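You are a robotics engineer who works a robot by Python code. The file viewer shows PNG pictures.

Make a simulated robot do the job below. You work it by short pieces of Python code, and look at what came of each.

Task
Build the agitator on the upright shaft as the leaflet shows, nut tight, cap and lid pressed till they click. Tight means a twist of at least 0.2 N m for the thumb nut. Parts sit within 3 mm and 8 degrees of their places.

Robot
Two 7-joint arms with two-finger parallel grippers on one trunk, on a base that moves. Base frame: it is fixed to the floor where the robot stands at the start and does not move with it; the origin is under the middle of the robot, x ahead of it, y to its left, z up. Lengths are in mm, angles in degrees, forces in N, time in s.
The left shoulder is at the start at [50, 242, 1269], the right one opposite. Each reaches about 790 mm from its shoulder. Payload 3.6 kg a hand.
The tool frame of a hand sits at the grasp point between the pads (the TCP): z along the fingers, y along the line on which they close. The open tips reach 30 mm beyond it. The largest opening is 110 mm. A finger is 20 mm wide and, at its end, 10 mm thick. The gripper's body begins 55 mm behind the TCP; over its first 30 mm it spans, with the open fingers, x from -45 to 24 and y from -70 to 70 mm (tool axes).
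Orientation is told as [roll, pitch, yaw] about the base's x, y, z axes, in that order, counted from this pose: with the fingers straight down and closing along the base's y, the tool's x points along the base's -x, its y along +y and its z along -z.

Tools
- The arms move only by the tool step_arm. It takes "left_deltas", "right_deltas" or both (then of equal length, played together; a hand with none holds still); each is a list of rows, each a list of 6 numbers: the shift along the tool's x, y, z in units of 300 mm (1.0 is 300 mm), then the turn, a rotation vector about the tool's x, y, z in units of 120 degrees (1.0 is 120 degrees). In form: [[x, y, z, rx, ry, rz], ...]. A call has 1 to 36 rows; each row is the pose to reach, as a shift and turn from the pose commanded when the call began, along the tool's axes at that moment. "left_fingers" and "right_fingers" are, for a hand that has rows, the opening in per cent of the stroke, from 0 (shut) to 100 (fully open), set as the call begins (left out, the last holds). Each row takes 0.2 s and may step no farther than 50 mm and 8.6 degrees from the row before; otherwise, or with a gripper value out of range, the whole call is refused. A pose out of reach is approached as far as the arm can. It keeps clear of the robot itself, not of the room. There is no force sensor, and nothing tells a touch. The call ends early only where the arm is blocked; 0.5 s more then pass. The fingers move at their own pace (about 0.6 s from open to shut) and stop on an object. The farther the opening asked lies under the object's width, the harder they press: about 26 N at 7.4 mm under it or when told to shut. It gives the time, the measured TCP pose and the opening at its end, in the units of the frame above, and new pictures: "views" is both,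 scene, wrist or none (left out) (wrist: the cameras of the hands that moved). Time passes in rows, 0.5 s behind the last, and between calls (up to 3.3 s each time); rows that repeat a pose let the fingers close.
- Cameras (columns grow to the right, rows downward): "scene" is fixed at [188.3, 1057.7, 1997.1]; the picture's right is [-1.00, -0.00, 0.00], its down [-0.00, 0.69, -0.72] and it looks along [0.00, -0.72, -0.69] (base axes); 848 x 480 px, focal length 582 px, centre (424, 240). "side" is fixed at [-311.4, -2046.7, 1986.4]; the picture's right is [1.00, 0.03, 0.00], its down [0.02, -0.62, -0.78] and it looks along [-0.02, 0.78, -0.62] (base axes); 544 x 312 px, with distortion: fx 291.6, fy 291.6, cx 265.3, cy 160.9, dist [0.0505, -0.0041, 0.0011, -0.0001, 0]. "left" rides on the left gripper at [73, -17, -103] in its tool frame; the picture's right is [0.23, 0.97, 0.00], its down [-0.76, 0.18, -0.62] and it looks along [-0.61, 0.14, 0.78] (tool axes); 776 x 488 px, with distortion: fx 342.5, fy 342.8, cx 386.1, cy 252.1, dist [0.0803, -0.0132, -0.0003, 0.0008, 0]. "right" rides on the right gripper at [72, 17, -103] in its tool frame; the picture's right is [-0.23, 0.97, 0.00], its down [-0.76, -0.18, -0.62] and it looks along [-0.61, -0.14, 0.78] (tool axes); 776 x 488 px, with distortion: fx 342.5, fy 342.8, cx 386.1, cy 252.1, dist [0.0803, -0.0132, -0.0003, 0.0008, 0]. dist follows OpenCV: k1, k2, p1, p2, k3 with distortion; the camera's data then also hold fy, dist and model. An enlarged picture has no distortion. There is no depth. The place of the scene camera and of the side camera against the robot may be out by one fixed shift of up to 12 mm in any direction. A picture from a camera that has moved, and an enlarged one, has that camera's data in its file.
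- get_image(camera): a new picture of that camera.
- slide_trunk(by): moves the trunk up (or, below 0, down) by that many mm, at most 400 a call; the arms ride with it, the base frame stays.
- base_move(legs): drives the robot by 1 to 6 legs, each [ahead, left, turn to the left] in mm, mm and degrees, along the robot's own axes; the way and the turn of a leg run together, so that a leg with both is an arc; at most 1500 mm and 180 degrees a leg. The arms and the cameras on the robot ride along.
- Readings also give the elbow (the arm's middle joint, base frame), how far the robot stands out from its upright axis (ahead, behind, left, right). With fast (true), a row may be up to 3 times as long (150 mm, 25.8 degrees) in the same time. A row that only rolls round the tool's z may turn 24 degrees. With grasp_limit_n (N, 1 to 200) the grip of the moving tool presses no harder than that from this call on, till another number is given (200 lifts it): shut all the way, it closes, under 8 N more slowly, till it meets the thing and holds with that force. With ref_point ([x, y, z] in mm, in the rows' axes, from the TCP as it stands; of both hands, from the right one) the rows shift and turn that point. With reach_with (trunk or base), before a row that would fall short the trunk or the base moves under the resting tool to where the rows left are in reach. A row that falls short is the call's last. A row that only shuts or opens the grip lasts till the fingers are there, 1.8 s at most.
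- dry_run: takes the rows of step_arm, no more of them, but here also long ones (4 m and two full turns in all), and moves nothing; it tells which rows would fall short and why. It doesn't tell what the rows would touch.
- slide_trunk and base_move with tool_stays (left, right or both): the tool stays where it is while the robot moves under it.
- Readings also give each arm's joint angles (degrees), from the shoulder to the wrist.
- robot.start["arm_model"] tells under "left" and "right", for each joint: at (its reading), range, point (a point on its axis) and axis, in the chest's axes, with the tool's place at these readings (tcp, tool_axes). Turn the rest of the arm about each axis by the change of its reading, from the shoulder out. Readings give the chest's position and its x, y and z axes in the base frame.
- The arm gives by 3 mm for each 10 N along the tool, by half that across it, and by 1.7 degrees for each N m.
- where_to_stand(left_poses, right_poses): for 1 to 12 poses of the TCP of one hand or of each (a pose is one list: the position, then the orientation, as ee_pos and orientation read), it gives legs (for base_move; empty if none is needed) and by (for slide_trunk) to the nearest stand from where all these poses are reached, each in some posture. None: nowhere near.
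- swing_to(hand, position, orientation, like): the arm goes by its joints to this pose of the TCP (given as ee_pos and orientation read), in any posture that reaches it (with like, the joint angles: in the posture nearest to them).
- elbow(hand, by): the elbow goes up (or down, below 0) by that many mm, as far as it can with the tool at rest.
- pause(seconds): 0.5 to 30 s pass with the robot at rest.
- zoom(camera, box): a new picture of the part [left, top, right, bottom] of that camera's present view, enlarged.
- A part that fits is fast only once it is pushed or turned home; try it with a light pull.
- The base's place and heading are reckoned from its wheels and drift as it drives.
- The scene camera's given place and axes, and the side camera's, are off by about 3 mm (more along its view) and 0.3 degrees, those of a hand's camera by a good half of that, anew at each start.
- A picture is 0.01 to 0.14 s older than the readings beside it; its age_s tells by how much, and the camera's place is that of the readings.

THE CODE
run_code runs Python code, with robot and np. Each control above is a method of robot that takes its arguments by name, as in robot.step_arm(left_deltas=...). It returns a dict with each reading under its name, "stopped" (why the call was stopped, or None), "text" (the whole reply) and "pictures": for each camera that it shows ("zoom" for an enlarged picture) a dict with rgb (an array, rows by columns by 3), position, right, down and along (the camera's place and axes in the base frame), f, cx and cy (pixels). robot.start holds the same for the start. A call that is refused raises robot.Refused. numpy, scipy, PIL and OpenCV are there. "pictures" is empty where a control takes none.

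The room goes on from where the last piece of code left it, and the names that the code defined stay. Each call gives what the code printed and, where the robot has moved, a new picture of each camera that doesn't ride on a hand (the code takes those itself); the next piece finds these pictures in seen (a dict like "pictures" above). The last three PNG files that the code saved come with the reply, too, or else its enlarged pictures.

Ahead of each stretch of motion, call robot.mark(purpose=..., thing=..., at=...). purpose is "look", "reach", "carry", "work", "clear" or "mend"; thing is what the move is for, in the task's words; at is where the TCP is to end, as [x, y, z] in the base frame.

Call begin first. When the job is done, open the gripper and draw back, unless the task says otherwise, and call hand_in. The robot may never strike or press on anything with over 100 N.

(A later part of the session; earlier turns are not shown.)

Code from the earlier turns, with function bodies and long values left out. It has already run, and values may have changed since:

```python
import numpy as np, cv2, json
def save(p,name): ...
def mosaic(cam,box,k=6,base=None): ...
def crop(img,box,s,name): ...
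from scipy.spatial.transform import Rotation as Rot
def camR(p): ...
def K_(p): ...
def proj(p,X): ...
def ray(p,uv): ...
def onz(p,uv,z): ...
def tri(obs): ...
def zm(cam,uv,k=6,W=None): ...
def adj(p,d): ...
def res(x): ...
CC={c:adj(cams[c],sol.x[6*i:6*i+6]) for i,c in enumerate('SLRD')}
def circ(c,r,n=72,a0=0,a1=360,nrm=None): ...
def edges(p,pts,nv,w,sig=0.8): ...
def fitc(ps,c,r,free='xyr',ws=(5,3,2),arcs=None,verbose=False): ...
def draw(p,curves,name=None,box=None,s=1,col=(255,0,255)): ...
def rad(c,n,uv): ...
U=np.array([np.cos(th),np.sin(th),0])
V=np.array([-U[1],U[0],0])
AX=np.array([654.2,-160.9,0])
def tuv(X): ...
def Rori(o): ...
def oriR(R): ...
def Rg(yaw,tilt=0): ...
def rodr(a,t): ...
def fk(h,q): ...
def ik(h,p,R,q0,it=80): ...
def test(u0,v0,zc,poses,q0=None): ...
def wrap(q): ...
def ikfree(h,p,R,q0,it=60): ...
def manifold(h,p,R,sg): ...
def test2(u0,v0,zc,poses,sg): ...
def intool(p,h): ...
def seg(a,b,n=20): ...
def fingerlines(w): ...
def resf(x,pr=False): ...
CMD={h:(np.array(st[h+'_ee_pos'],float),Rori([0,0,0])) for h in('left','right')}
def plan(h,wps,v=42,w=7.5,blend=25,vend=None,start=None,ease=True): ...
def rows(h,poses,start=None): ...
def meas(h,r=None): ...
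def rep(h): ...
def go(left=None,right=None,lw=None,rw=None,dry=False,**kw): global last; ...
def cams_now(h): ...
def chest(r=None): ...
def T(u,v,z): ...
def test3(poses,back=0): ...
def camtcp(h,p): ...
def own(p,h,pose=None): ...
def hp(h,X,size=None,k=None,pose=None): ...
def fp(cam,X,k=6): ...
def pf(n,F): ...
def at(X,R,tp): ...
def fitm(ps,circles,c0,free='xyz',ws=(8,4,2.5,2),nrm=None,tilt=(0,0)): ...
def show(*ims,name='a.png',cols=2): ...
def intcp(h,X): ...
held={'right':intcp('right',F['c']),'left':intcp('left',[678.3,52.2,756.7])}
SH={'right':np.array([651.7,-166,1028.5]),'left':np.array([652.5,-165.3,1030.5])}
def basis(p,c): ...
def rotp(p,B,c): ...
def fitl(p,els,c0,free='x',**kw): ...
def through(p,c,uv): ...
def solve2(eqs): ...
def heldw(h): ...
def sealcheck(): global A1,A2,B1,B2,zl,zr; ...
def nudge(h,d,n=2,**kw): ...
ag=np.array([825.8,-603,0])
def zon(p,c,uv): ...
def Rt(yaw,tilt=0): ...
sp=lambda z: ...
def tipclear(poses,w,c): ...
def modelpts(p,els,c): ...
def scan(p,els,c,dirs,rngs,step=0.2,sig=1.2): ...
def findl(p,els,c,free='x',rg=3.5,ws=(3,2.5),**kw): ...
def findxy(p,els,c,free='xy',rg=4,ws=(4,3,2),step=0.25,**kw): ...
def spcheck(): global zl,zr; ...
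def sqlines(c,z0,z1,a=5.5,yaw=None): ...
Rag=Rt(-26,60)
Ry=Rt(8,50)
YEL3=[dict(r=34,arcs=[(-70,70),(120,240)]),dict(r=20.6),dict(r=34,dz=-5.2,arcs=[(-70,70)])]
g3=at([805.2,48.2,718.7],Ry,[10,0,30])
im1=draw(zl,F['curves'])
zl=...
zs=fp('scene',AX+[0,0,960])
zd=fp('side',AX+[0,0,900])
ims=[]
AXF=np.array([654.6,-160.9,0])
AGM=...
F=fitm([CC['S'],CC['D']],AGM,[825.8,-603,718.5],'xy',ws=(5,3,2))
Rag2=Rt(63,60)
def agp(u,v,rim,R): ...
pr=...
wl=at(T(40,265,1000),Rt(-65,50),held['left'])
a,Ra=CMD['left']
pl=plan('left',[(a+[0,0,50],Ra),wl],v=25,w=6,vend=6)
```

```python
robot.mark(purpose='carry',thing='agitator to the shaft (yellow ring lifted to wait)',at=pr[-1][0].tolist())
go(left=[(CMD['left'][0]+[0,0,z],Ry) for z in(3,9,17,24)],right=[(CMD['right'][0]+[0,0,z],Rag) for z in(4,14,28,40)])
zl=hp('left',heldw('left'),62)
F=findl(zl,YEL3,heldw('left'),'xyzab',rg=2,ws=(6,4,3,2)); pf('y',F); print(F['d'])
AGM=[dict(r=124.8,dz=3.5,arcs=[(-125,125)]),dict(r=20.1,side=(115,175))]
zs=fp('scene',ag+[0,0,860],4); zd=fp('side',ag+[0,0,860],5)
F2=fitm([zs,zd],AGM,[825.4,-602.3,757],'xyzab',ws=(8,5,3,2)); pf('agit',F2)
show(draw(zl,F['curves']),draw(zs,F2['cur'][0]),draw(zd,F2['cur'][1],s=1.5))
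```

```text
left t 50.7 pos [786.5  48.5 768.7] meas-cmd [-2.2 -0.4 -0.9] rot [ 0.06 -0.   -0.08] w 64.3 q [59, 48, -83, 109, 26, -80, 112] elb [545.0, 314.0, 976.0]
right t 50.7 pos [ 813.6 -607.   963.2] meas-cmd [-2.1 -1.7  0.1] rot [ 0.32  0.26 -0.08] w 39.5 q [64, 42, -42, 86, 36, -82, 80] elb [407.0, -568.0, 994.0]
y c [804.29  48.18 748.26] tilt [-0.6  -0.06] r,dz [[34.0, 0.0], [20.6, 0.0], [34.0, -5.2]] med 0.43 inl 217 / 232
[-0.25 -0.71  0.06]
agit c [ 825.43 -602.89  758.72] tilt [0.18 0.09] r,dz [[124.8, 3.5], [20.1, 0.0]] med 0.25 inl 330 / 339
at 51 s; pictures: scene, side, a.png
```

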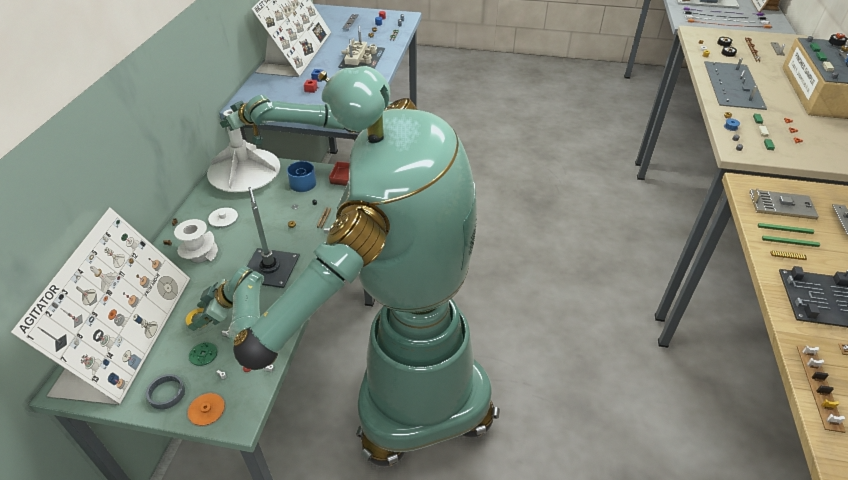

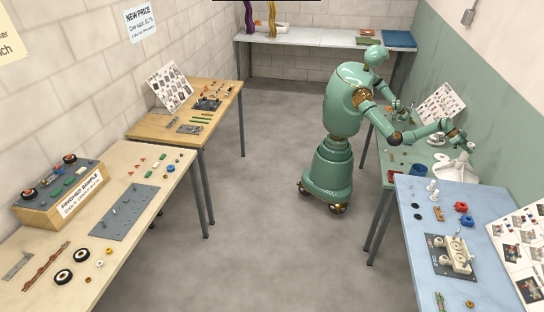

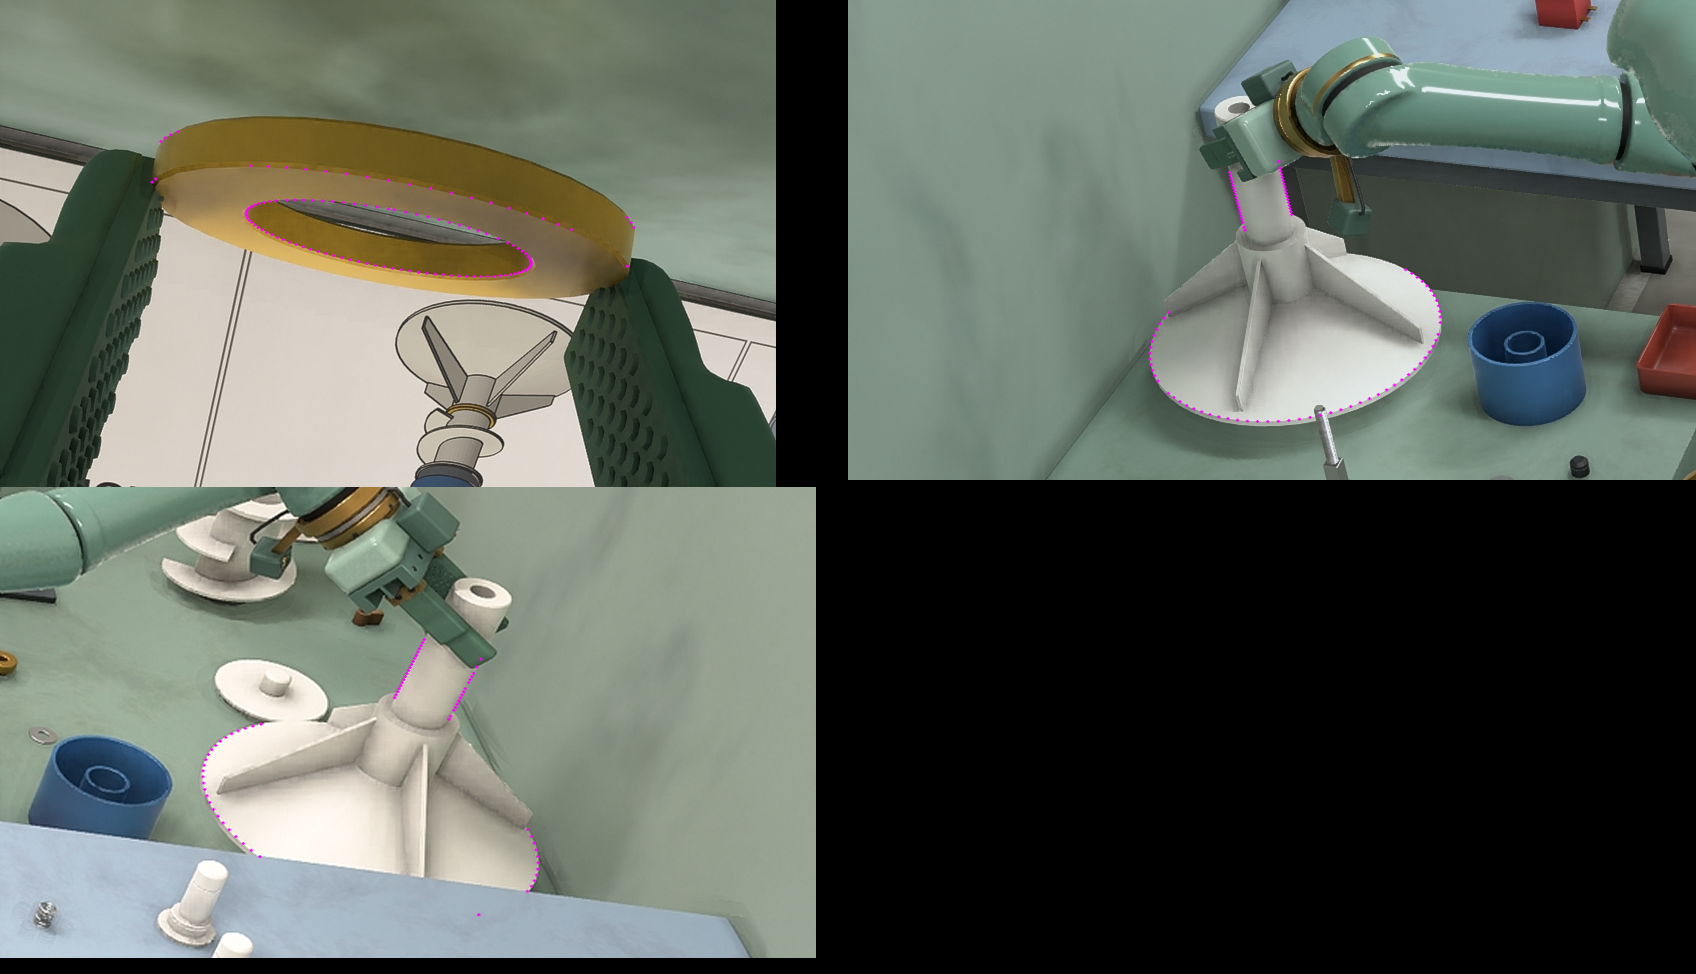

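```python
a,Ra=CMD['right']
pr=plan('right',[(a+[0,0,50],Ra),agp(170,-290,960,Rt(5,60)),agp(75,-130,1055,Rt(42,60)),agp(0,0,1055,Rag2),agp(0,0,992,Rag2)],v=34,w=6,blend=28,vend=6)
a,Ra=CMD['left']; pl=plan('left',[(a+[0,0,30],Ra),wl],v=25,w=6,vend=6)
go(left=pl,right=pr)
def agcheck(c0,tilt=(0,0),ws=(8,5,3,2)):
    global zs,zd
    zs=fp('scene',np.array(c0)+[0,0,70],3.5); zd=fp('side',np.array(c0)+[0,0,70],5)
    c=scan(zs,AGM[:1],c0,[np.array([1.,0,0]),np.array([0,1.,0])],[8,8],0.5)
    F=fitm([zs,zd],AGM,c,'xyzab',ws=ws,tilt=tilt); pf('agit',F)
    b=F['c']+F['M'][:,2]*50; print('bore mouth - axis',b-AXF,'top',F['c']+F['M'][:,2]*229.3-AXF)
    return F
F2=agcheck(AXF+[0,0,992])
zl=own(cams_now('left'),'left')
show(draw(zs,F2['cur'][0]),draw(zd,F2['cur'][1],s=1.5),zl['rgb'][::-1,::-1])
```

```text
left t 55.7 pos [ 736.4  107.5 1021.1] meas-cmd [-1.5 -0.6 -0.5] rot [ 0.21 -0.01  0.12] w 64.0 q [93, 81, -77, 113, 138, -62, -25] elb [468.0, 424.0, 1123.0]
right t 55.7 pos [ 649.  -170.  1197.7] meas-cmd [-1.8 -0.4  1.4] rot [-0.02  0.14  0.02] w 39.4 q [89, 24, -39, 120, 105, -97, 53] elb [507.0, -495.0, 1084.0]
agit c [ 658.18 -157.48  991.83] tilt [ 2.44 -0.01] r,dz [[124.8, 3.5], [20.1, 0.0]] med 0.29 inl 239 / 262
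bore mouth - axis [   3.57    1.29 1041.78] top [   3.54   -6.36 1220.92]
at 56 s; pictures: scene, side, a.png
```

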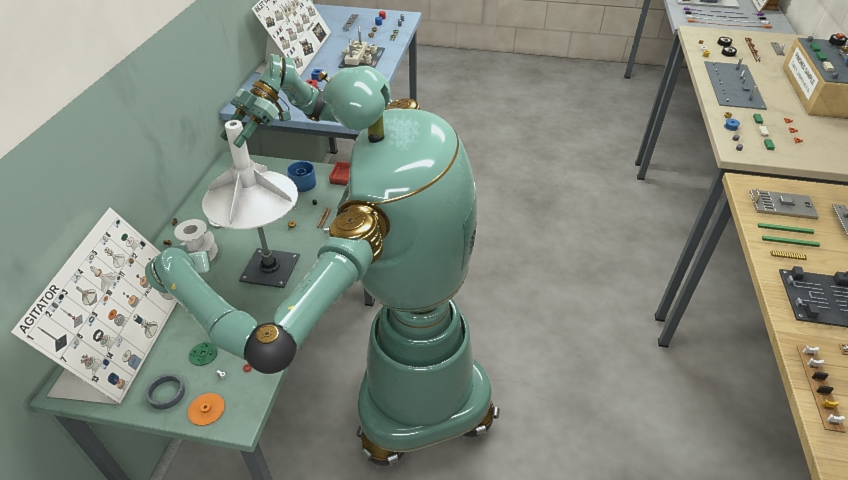

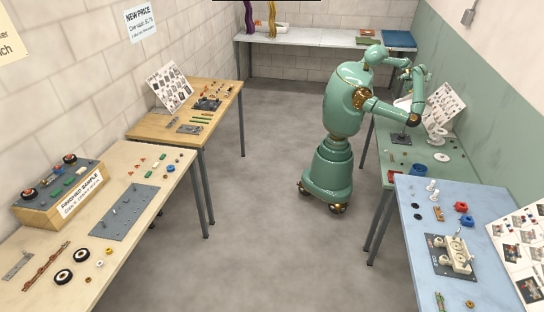

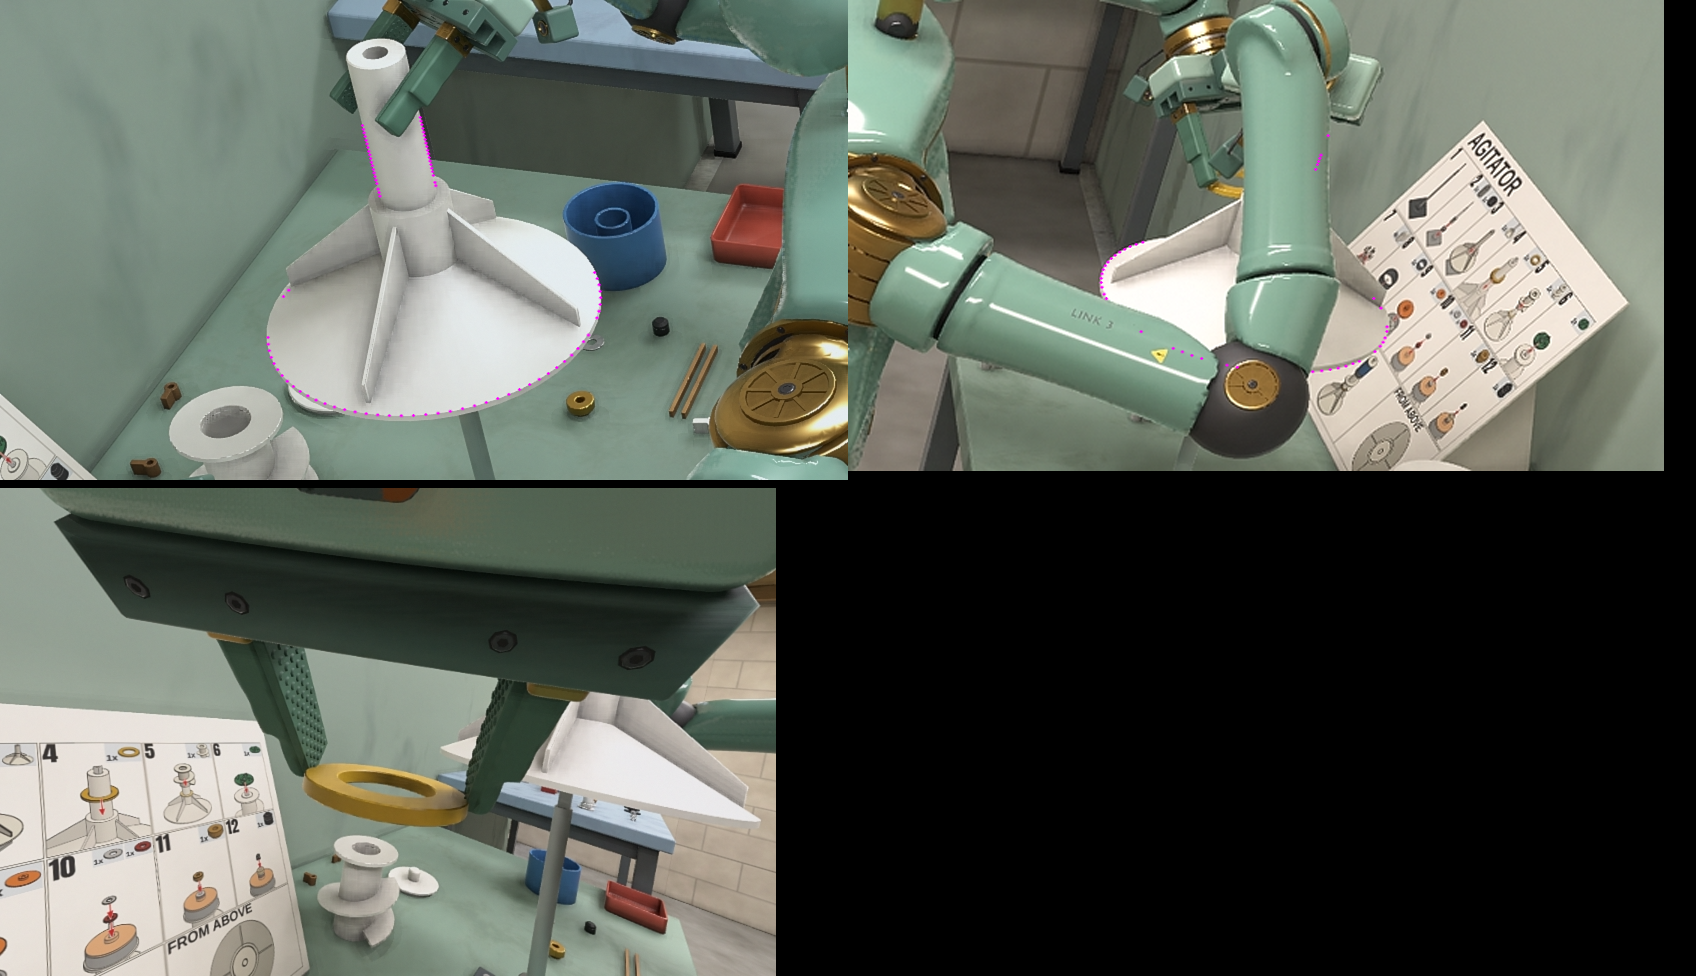

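```python
AGM=[dict(r=124.8,dz=3.5,arcs=[(-100,115)],pics=[0]),dict(r=124.8,dz=3.5,arcs=[(-120,-75),(40,100)],pics=[1]),dict(r=20.1,side=(115,170),pics=[0]),dict(r=20,dz=229.3,arcs=[(90,270)],pics=[0]),dict(r=8.6,dz=229.3,pics=[0])]
F2=agcheck(F2['c'],F2['tilt'])
F2b=fitm([zs],AGM,F2['c'],'xyzab',ws=(5,3,2),tilt=F2['tilt']); pf('scene only',F2b)
zl=hp('left',heldw('left'),62)
F=findl(zl,YEL3,heldw('left'),'xyzab',rg=3,ws=(8,6,4,3,2)); pf('y',F); print(F['d'])
z2=hp('left',SH['left']*[1,1,0]+[0,0,990],260)
show(draw(zs,F2['cur'][0]),draw(zd,F2['cur'][1],s=1.5),draw(zl,F['curves']),z2['rgb'])
```

```text
agit c [ 658.17 -157.49  991.98] tilt [ 2.4  -0.02] r,dz [[124.8, 3.5], [124.8, 3.5], [20.1, 0.0], [20.0, 229.3], [8.6, 229.3]] med 0.25 inl 476 / 489
bore mouth - axis [   3.55    1.32 1041.93] top [   3.47   -6.19 1221.07]
scene only c [ 657.87 -156.64  994.64] tilt [ 1.48 -0.38] r,dz [[124.8, 3.5], [124.8, 3.5], [20.1, 0.0], [20.0, 229.3], [8.6, 229.3]] med 0.25 inl 444 / 448
y c [ 740.91   94.2  1000.48] tilt [0.06 0.24] r,dz [[34.0, 0.0], [20.6, 0.0], [34.0, -5.2]] med 0.45 inl 195 / 236
[-0.35 -2.18  0.68]
at 56 s; pictures: a.png
```

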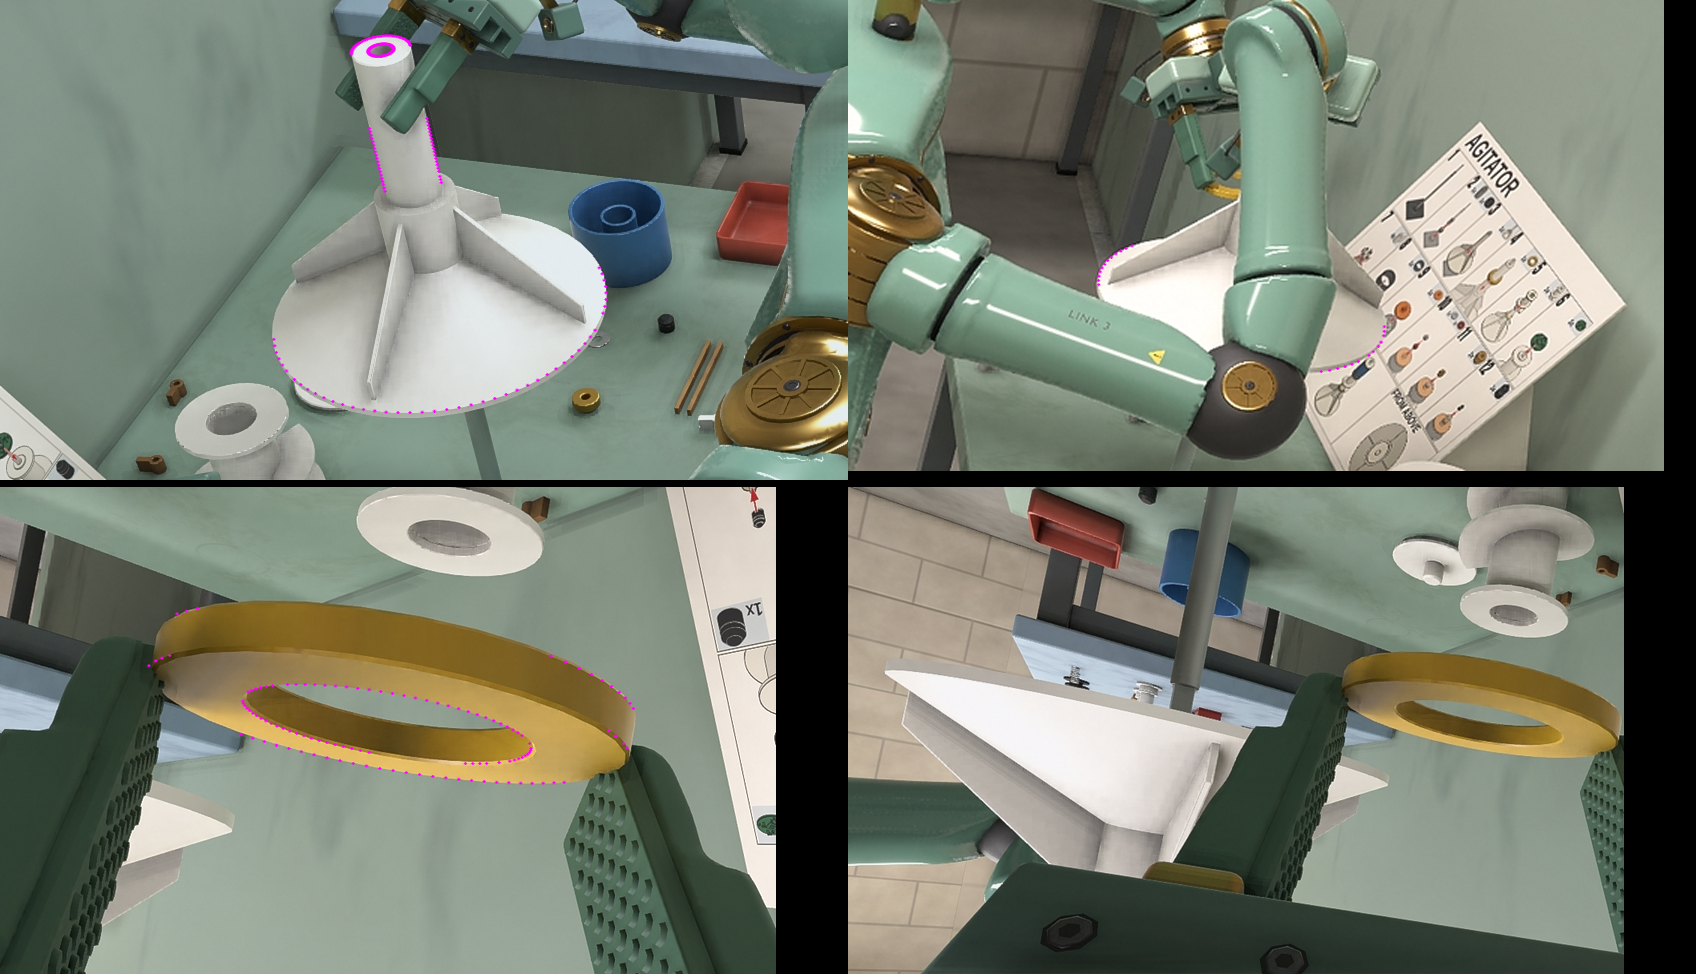

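```python
def shifted(p,d):
    q={k:v for k,v in p.items()}; q['position']=p['position']+d; return q
OFFL=np.array([654.6,-160.9,1028.5])-SH['left']
def leftview(c,size=170):
    z=hp('left',np.array(c)-OFFL+U*(-15),size); z=shifted(z,OFFL)
    return z
z2=leftview(AXF+[0,0,985],210)
A=findl(z2,[dict(r=7.95,side=(-60,0))],AXF+[0,0,955]); pf('shaft',A); dl=AXF+[0,0,955]-A['c']; z2=shifted(z2,dl); OFFL=OFFL+dl
RIML=[dict(r=124.8,dz=3.5,arcs=[(-72,-2),(45,70)]),dict(r=124.8,dz=0,arcs=[(-72,-2),(45,70)])]
c=scan(z2,RIML,F2['c'],[A['B'][:,0],np.array([0,0,1.])],[3,8],0.25)
print(c)
show(draw(z2,[circ(F2['c']+F2['M'][:,2]*3.5,124.8,120,nrm=F2['M']),circ(AXF+[0,0,961],8,16)],s=2))
```

```text
shaft c [ 653.75 -160.82  955.  ] tilt [0. 0.] r,dz [[7.95, 0.0]] med 0.25 inl 79 / 80
[ 655.93 -157.27  994.73]
at 56 s; pictures: a.png
```

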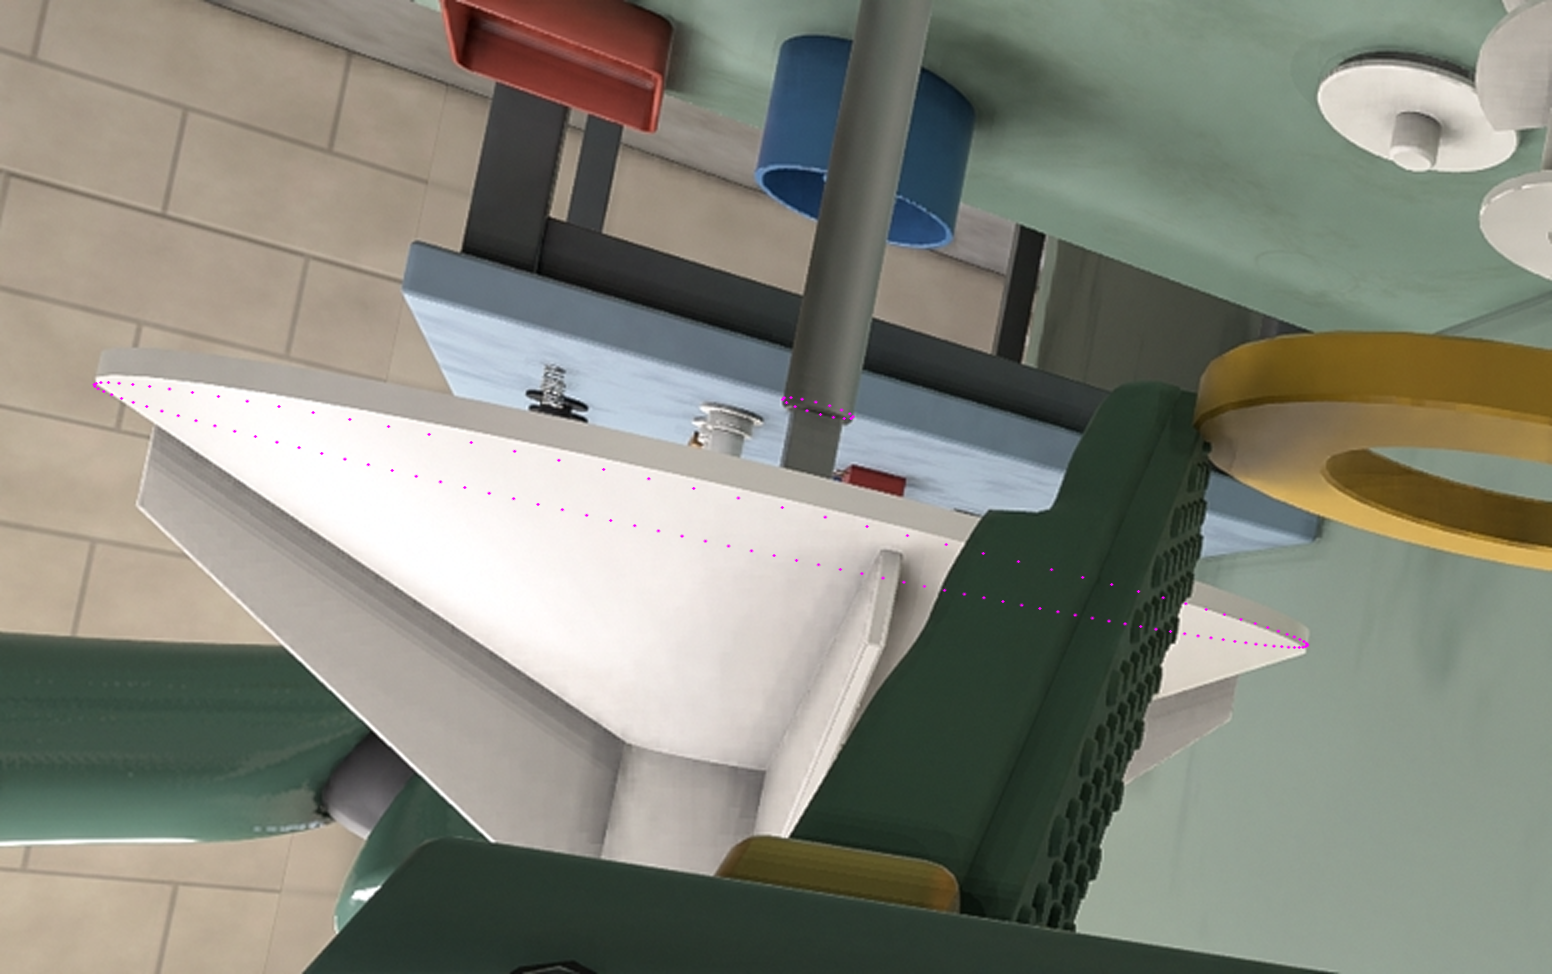

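```python
RIML=[dict(r=124.8,dz=3.5,arcs=[(-72,10),(48,72)],pics=[2]),dict(r=124.8,dz=0,arcs=[(-68,10),(48,68)],pics=[2],fz=1)]
F3=fitm([zs,zd,z2],[dict(e,pics=[2]) for e in RIML[:1]],F2['c'],'xyzab',ws=(6,4,3,2),tilt=(0.8,0)); pf('left only',F3)
F4=fitm([zs,zd,z2],AGM+RIML,[658,-157.3,992],'xyzab',ws=(6,4,3,2),tilt=(0.8,0)); pf('all',F4)
def agrep(F): print('mouth',F['c']+F['M'][:,2]*50-AXF,'top',F['c']+F['M'][:,2]*229.3-AXF)
agrep(F4)
F5=fitm([zs,zd,z2],[AGM[0],AGM[1]]+RIML,[658,-157.3,992],'xyzab',ws=(6,4,3,2),tilt=(0.8,0)); pf('rim only',F5); agrep(F5)
show(draw(z2,F4['cur'][2],s=2))
```

```text
left only c [ 658.17 -157.77  993.26] tilt [ 1.09 -0.58] r,dz [[124.8, 3.5]] med 0.22 inl 42 / 43
all c [ 658.09 -157.74  993.11] tilt [ 1.82 -0.19] r,dz [[124.8, 3.5], [124.8, 3.5], [20.1, 0.0], [20.0, 229.3], [8.6, 229.3], [124.8, 3.5], [124.8, -2.91]] med 0.25 inl 515 / 533
mouth [   3.32    1.57 1043.08] top [   2.74   -4.13 1222.29]
rim only c [ 658.62 -159.26  993.07] tilt [ 1.08 -0.63] r,dz [[124.8, 3.5], [124.8, 3.5], [124.8, 3.5], [124.8, -1.56]] med 0.29 inl 178 / 198
mouth [   3.46    0.7  1043.05] top [   1.48   -2.68 1222.31]
at 56 s; pictures: a.png
```

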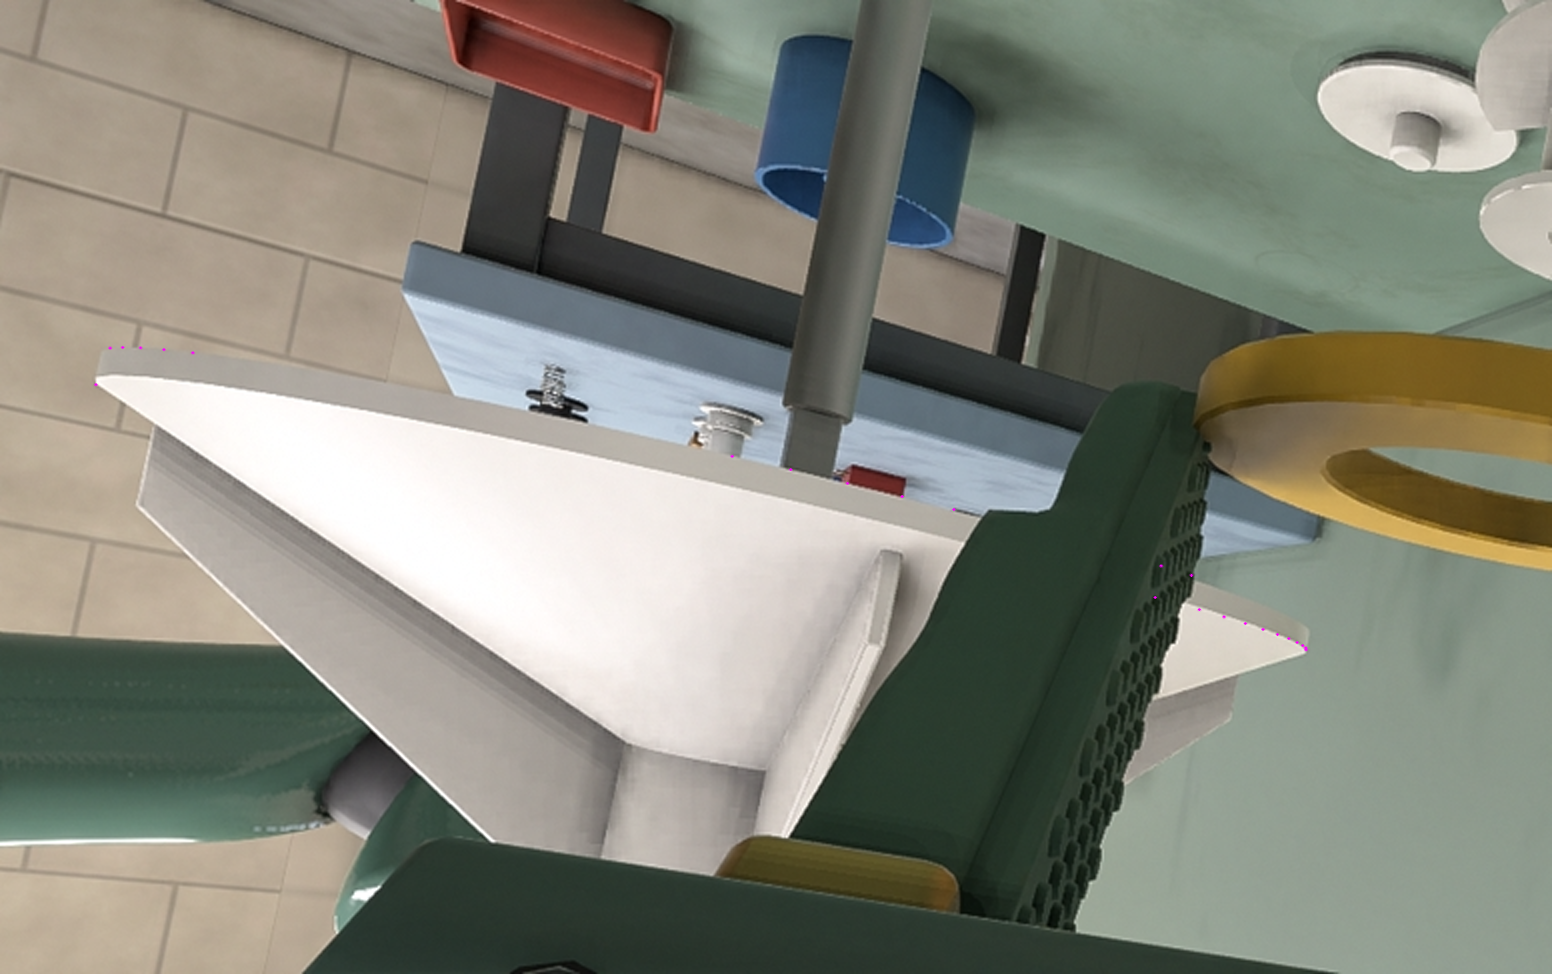

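```python
def turn_about(h,piv,rv,d=(0,0,0),start=None):
    p,R=start or CMD[h]; Q=Rot.from_rotvec(np.radians(rv)).as_matrix(); return (piv+Q@(p-piv)+np.asarray(d,float),Q@R)
mouth=heldw('right')-[0,0,180]
t1=turn_about('right',mouth,[-0.98,0.6,0],[-3.45,-0.7,-8]); t2=(t1[0]-[0,0,44],t1[1])
robot.mark(purpose='carry',thing='agitator down the shaft',at=t2[0].tolist())
go(right=plan('right',[t1,t2],v=14,blend=4,vend=4))
RIML=[dict(r=124.8,dz=3.5,arcs=[(-85,10),(25,85)],pics=[2]),dict(r=124.8,dz=-1.5,arcs=[(-68,68)],pics=[2])]
def agcheck2(c0):
    global zs,zd,z2
    zs=fp('scene',np.array(c0)+[0,0,70],3.5); zd=fp('side',np.array(c0)+[0,0,70],5); z2=leftview(np.array(c0)-[0,0,15],210)
    A=findl(z2,[dict(r=7.95,side=(-60,0))],AXF+[0,0,c0[2]-55]); print('shaft',A['d']); z2=shifted(z2,AXF+[0,0,c0[2]-55]-A['c'])
    F=fitm([zs,zd,z2],AGM[:2]+RIML,c0,'xyzab',ws=(8,6,4,3,2)); pf('rim',F); agrep(F)
    Fb=fitm([zs,zd,z2],AGM,F['c'],'xyzab',ws=(5,3,2),tilt=F['tilt']); pf('fixed cams',Fb); agrep(Fb)
    show(draw(zs,F['cur'][0]),draw(zd,F['cur'][1],s=1.5),draw(z2,F['cur'][2])); return F
F5=agcheck2(AXF+[0,0,941])
```

```text
right t 57.5 pos [ 648.  -167.9 1146.9] meas-cmd [-1.  -0.2  2.6] rot [ 0.03  0.13 -0.05] w 39.4 q [81, 25, -41, 125, 99, -95, 51] elb [492.0, -501.0, 1047.0]
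shaft [-0.03  0.    0.  ]
rim c [ 654.29 -160.26  942.  ] tilt [0.08 0.09] r,dz [[124.8, 3.5], [124.8, 3.5], [124.8, 3.5], [124.8, -1.5]] med 0.28 inl 234 / 249
mouth [ -0.24   0.57 992.  ] top [   0.04    0.31 1171.3 ]
fixed cams c [ 654.26 -159.88  940.21] tilt [1.35 0.56] r,dz [[124.8, 3.5], [124.8, 3.5], [20.1, 0.0], [20.0, 229.3], [8.6, 229.3]] med 0.25 inl 474 / 489
mouth [  0.14  -0.16 990.19] top [   1.88   -4.38 1169.44]
at 58 s; pictures: scene, side, a.png
```

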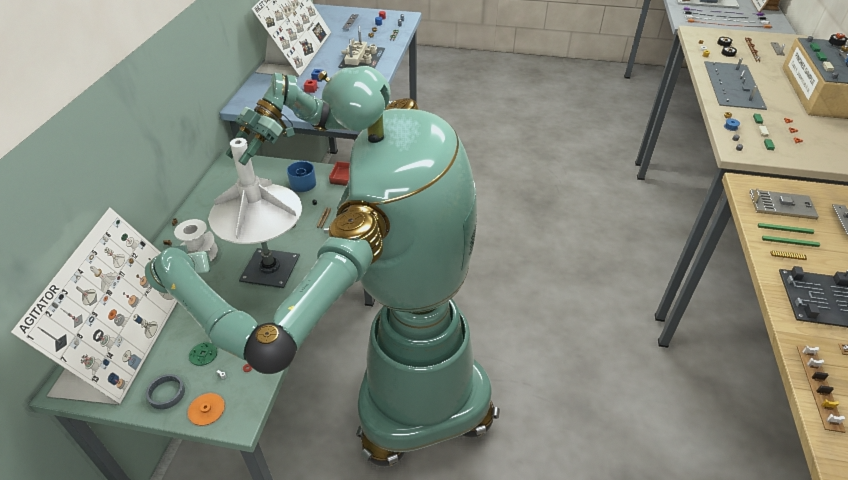

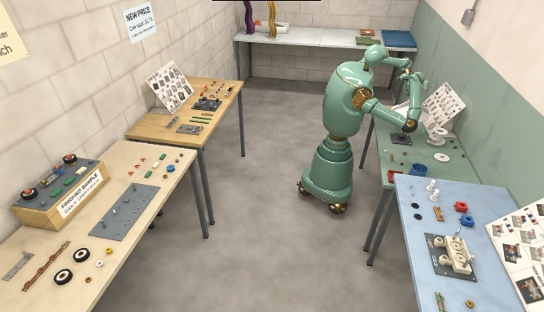

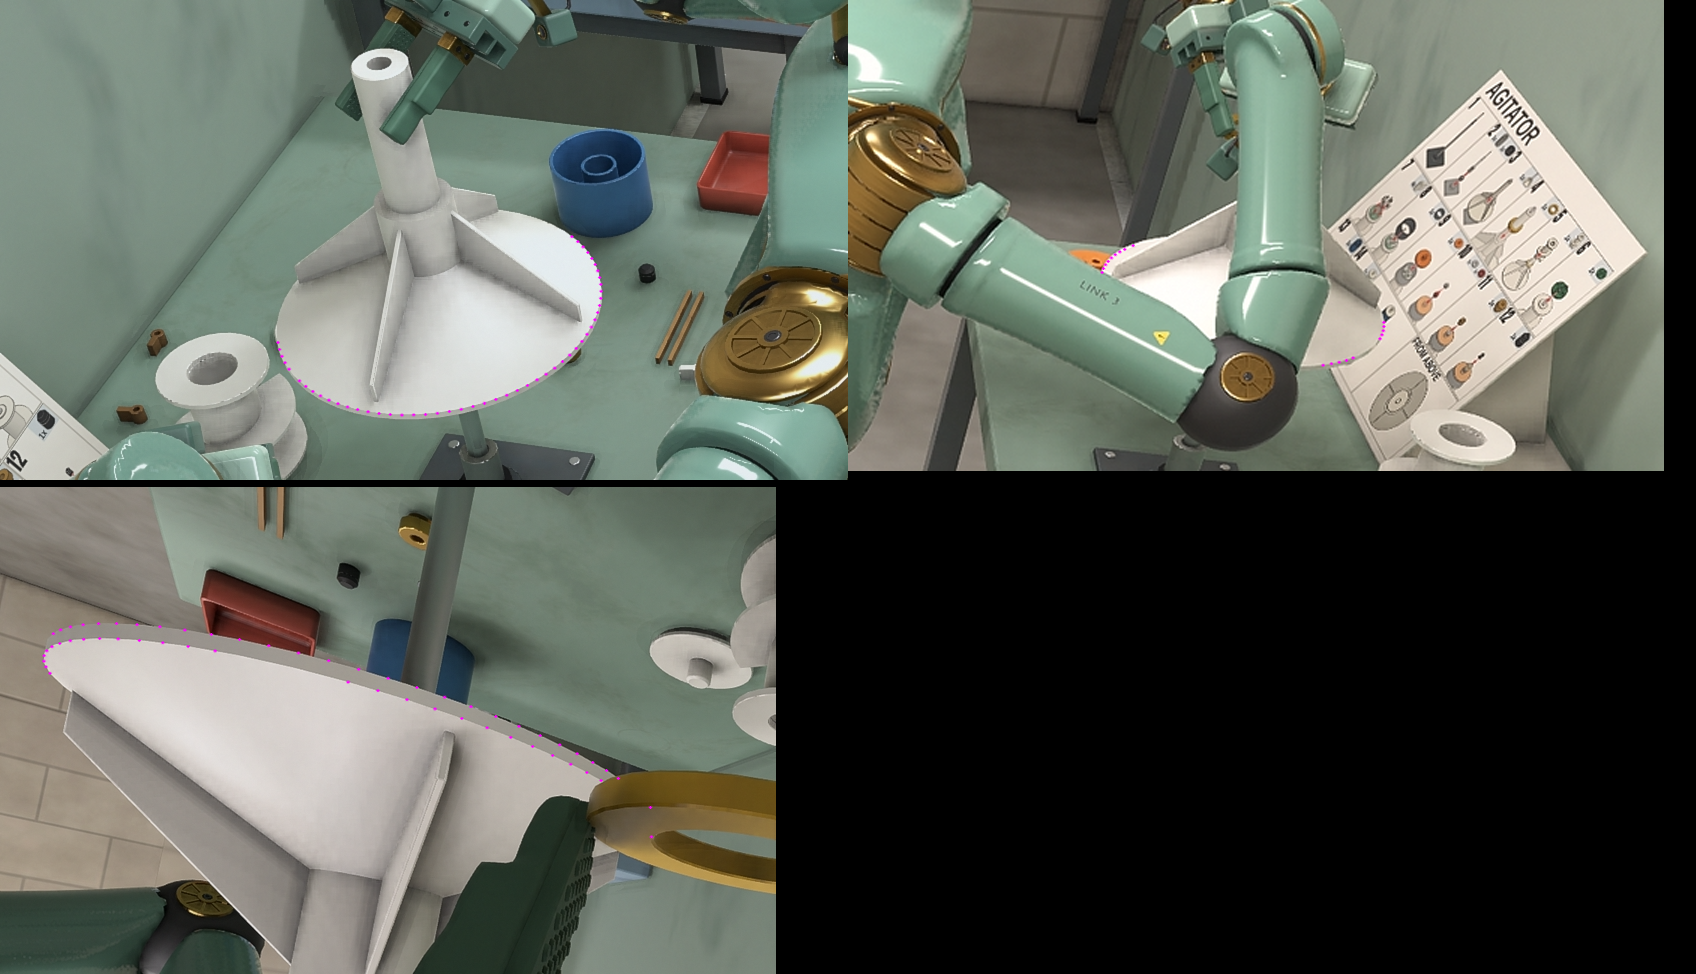

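```python
p0=CMD['right'][0]+[0.1,-0.3,0]; Rq=CMD['right'][1]
go(right=[(p0-[0,0,z],Rq) for z in (3,7,10,13,16,19)])
F5=agcheck2(F5['c']-[0,0,19])
if abs(F5['c'][2]-923)<2:
    go(right=[(p0-[0,0,z],Rq) for z in (23,27,30,33,37,42)])
    F5=agcheck2(F5['c']-[0,0,23])
```

```text
right t 59.2 pos [ 648.4 -169.  1127.8] meas-cmd [-0.7 -1.   2.5] rot [ 0.03  0.13 -0.05] w 39.4 q [78, 25, -41, 126, 97, -95, 50] elb [490.0, -498.0, 1028.0]
shaft [-0.03  0.    0.  ]
rim c [ 653.69 -160.36  922.36] tilt [0.03 0.15] r,dz [[124.8, 3.5], [124.8, 3.5], [124.8, 3.5], [124.8, -1.5]] med 0.3 inl 258 / 272
mouth [ -0.77   0.52 972.36] top [  -0.3     0.43 1151.66]
fixed cams c [ 653.48 -159.52  922.88] tilt [0.58 0.28] r,dz [[124.8, 3.5], [124.8, 3.5], [20.1, 0.0], [20.0, 229.3], [8.6, 229.3]] med 0.25 inl 489 / 495
mouth [ -0.88   0.88 972.88] top [  -0.     -0.93 1152.17]
right t 60.7 pos [ 648.3 -169.  1104.1] meas-cmd [-0.8 -1.   1.8] rot [0.03 0.13 0.05] w 39.4 q [73, 26, -42, 128, 93, -93, 48] elb [480.0, -502.0, 1009.0]
shaft [0.03 0.   0.  ]
rim c [ 654.76 -160.13  900.  ] tilt [-0.06  0.1 ] r,dz [[124.8, 3.5], [124.8, 3.5], [124.8, 3.5], [124.8, -1.5]] med 0.25 inl 280 / 290
mouth [  0.25   0.83 950.  ] top [   0.57    1.01 1129.3 ]
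fixed cams c [ 654.36 -159.43  900.18] tilt [0.41 0.25] r,dz [[124.8, 3.5], [124.8, 3.5], [20.1, 0.0], [20.0, 229.3], [8.6, 229.3]] med 0.25 inl 488 / 495
mouth [ -0.03   1.12 950.18] top [   0.75   -0.16 1129.48]
at 61 s; pictures: scene, side, a.png
```

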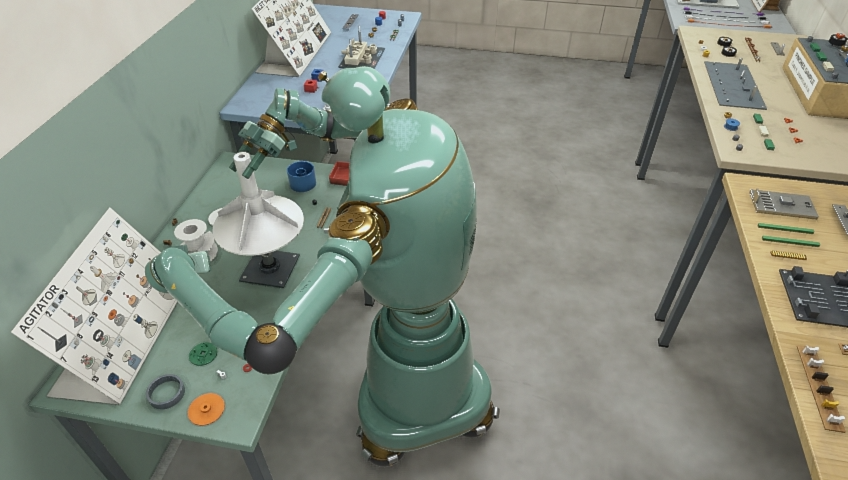

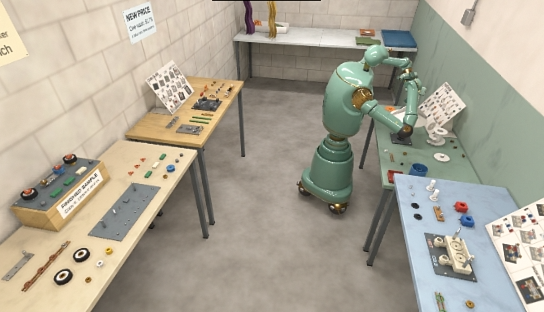

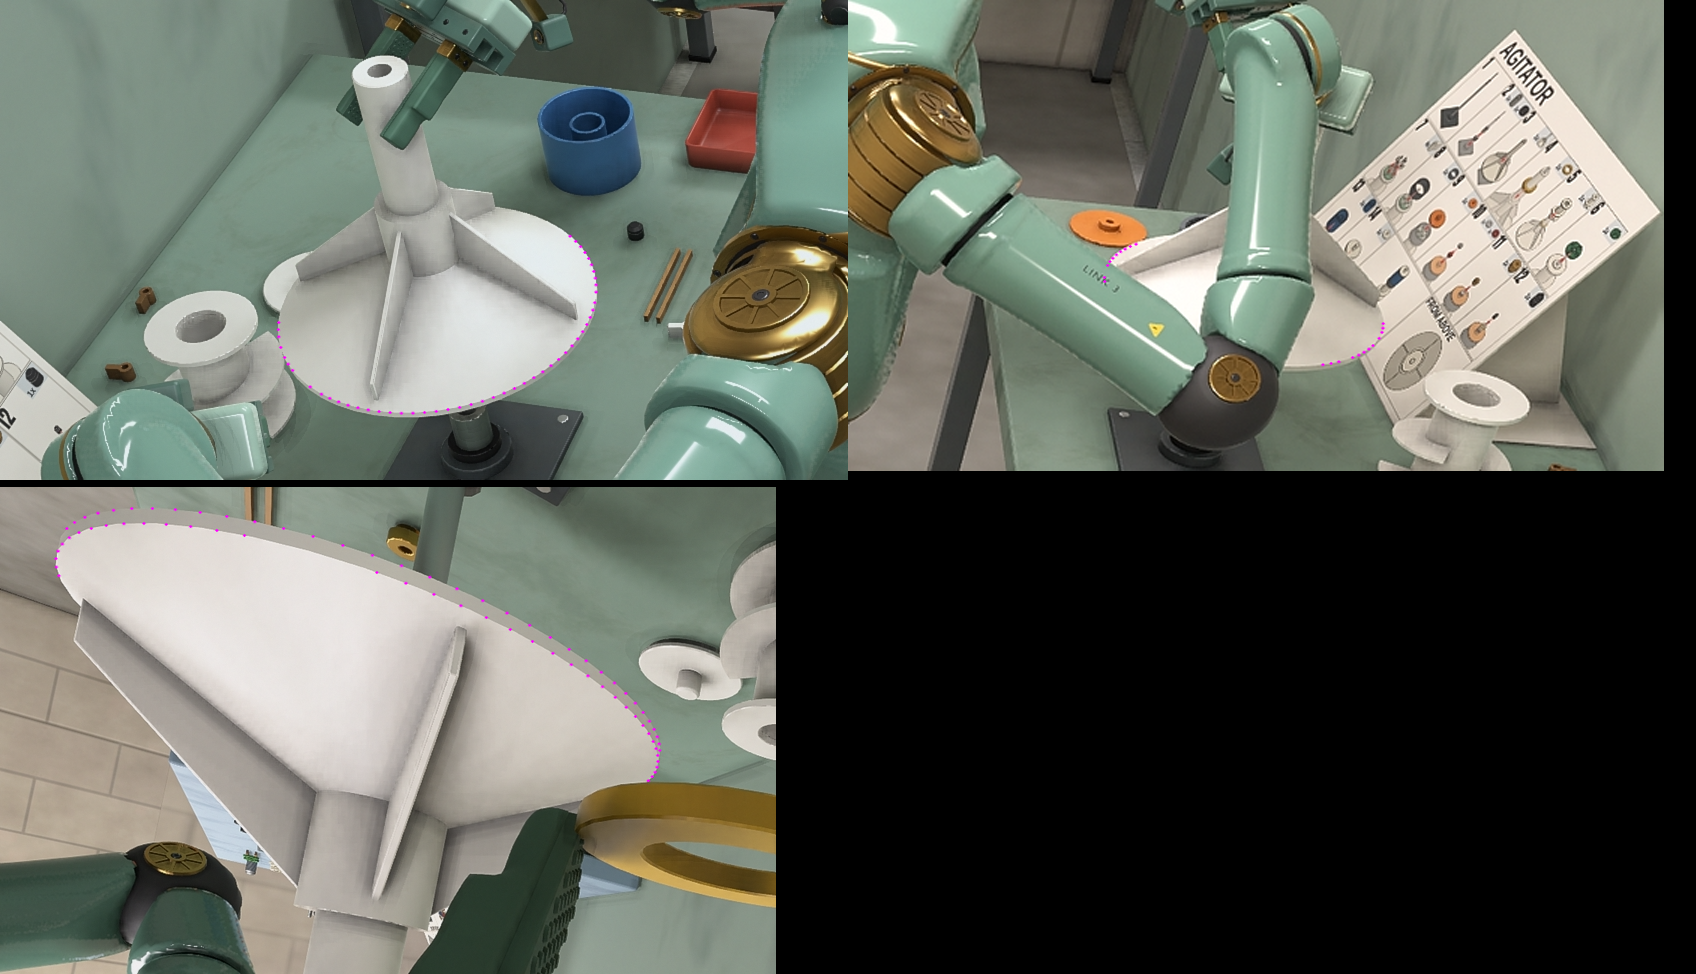

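```python
tg=(CMD['right'][0]+[0,-0.4,-165],Rq)
robot.mark(purpose='carry',thing='agitator down the shaft',at=tg[0].tolist())
go(right=plan('right',[tg],v=18,vend=4))
zs=fp('scene',AXF+[0,0,850],3.5)
F=fitm([zs],AGM,AXF+[0,0,735],'xz',ws=(8,5,3,2)); pf('scene',F)
z2=leftview(AXF+[0,0,975],110)
show(draw(zs,F['curves']),draw(z2,[circ(AXF+[0,0,962],20)]))
```

```text
right t 63.4 pos [ 648.7 -168.5  940.3] meas-cmd [-0.4 -0.1  3. ] rot [ 0.11  0.07 -0.05] w 39.4 q [44, 27, -43, 127, 70, -76, 24] elb [384.0, -490.0, 898.0]
scene c [ 654.62 -160.9   736.01] tilt [0. 0.] r,dz [[124.8, 3.5], [124.8, 3.5], [20.1, 0.0], [20.0, 229.3], [8.6, 229.3]] med 0.43 inl 353 / 390
at 63 s; pictures: scene, side, a.png
```

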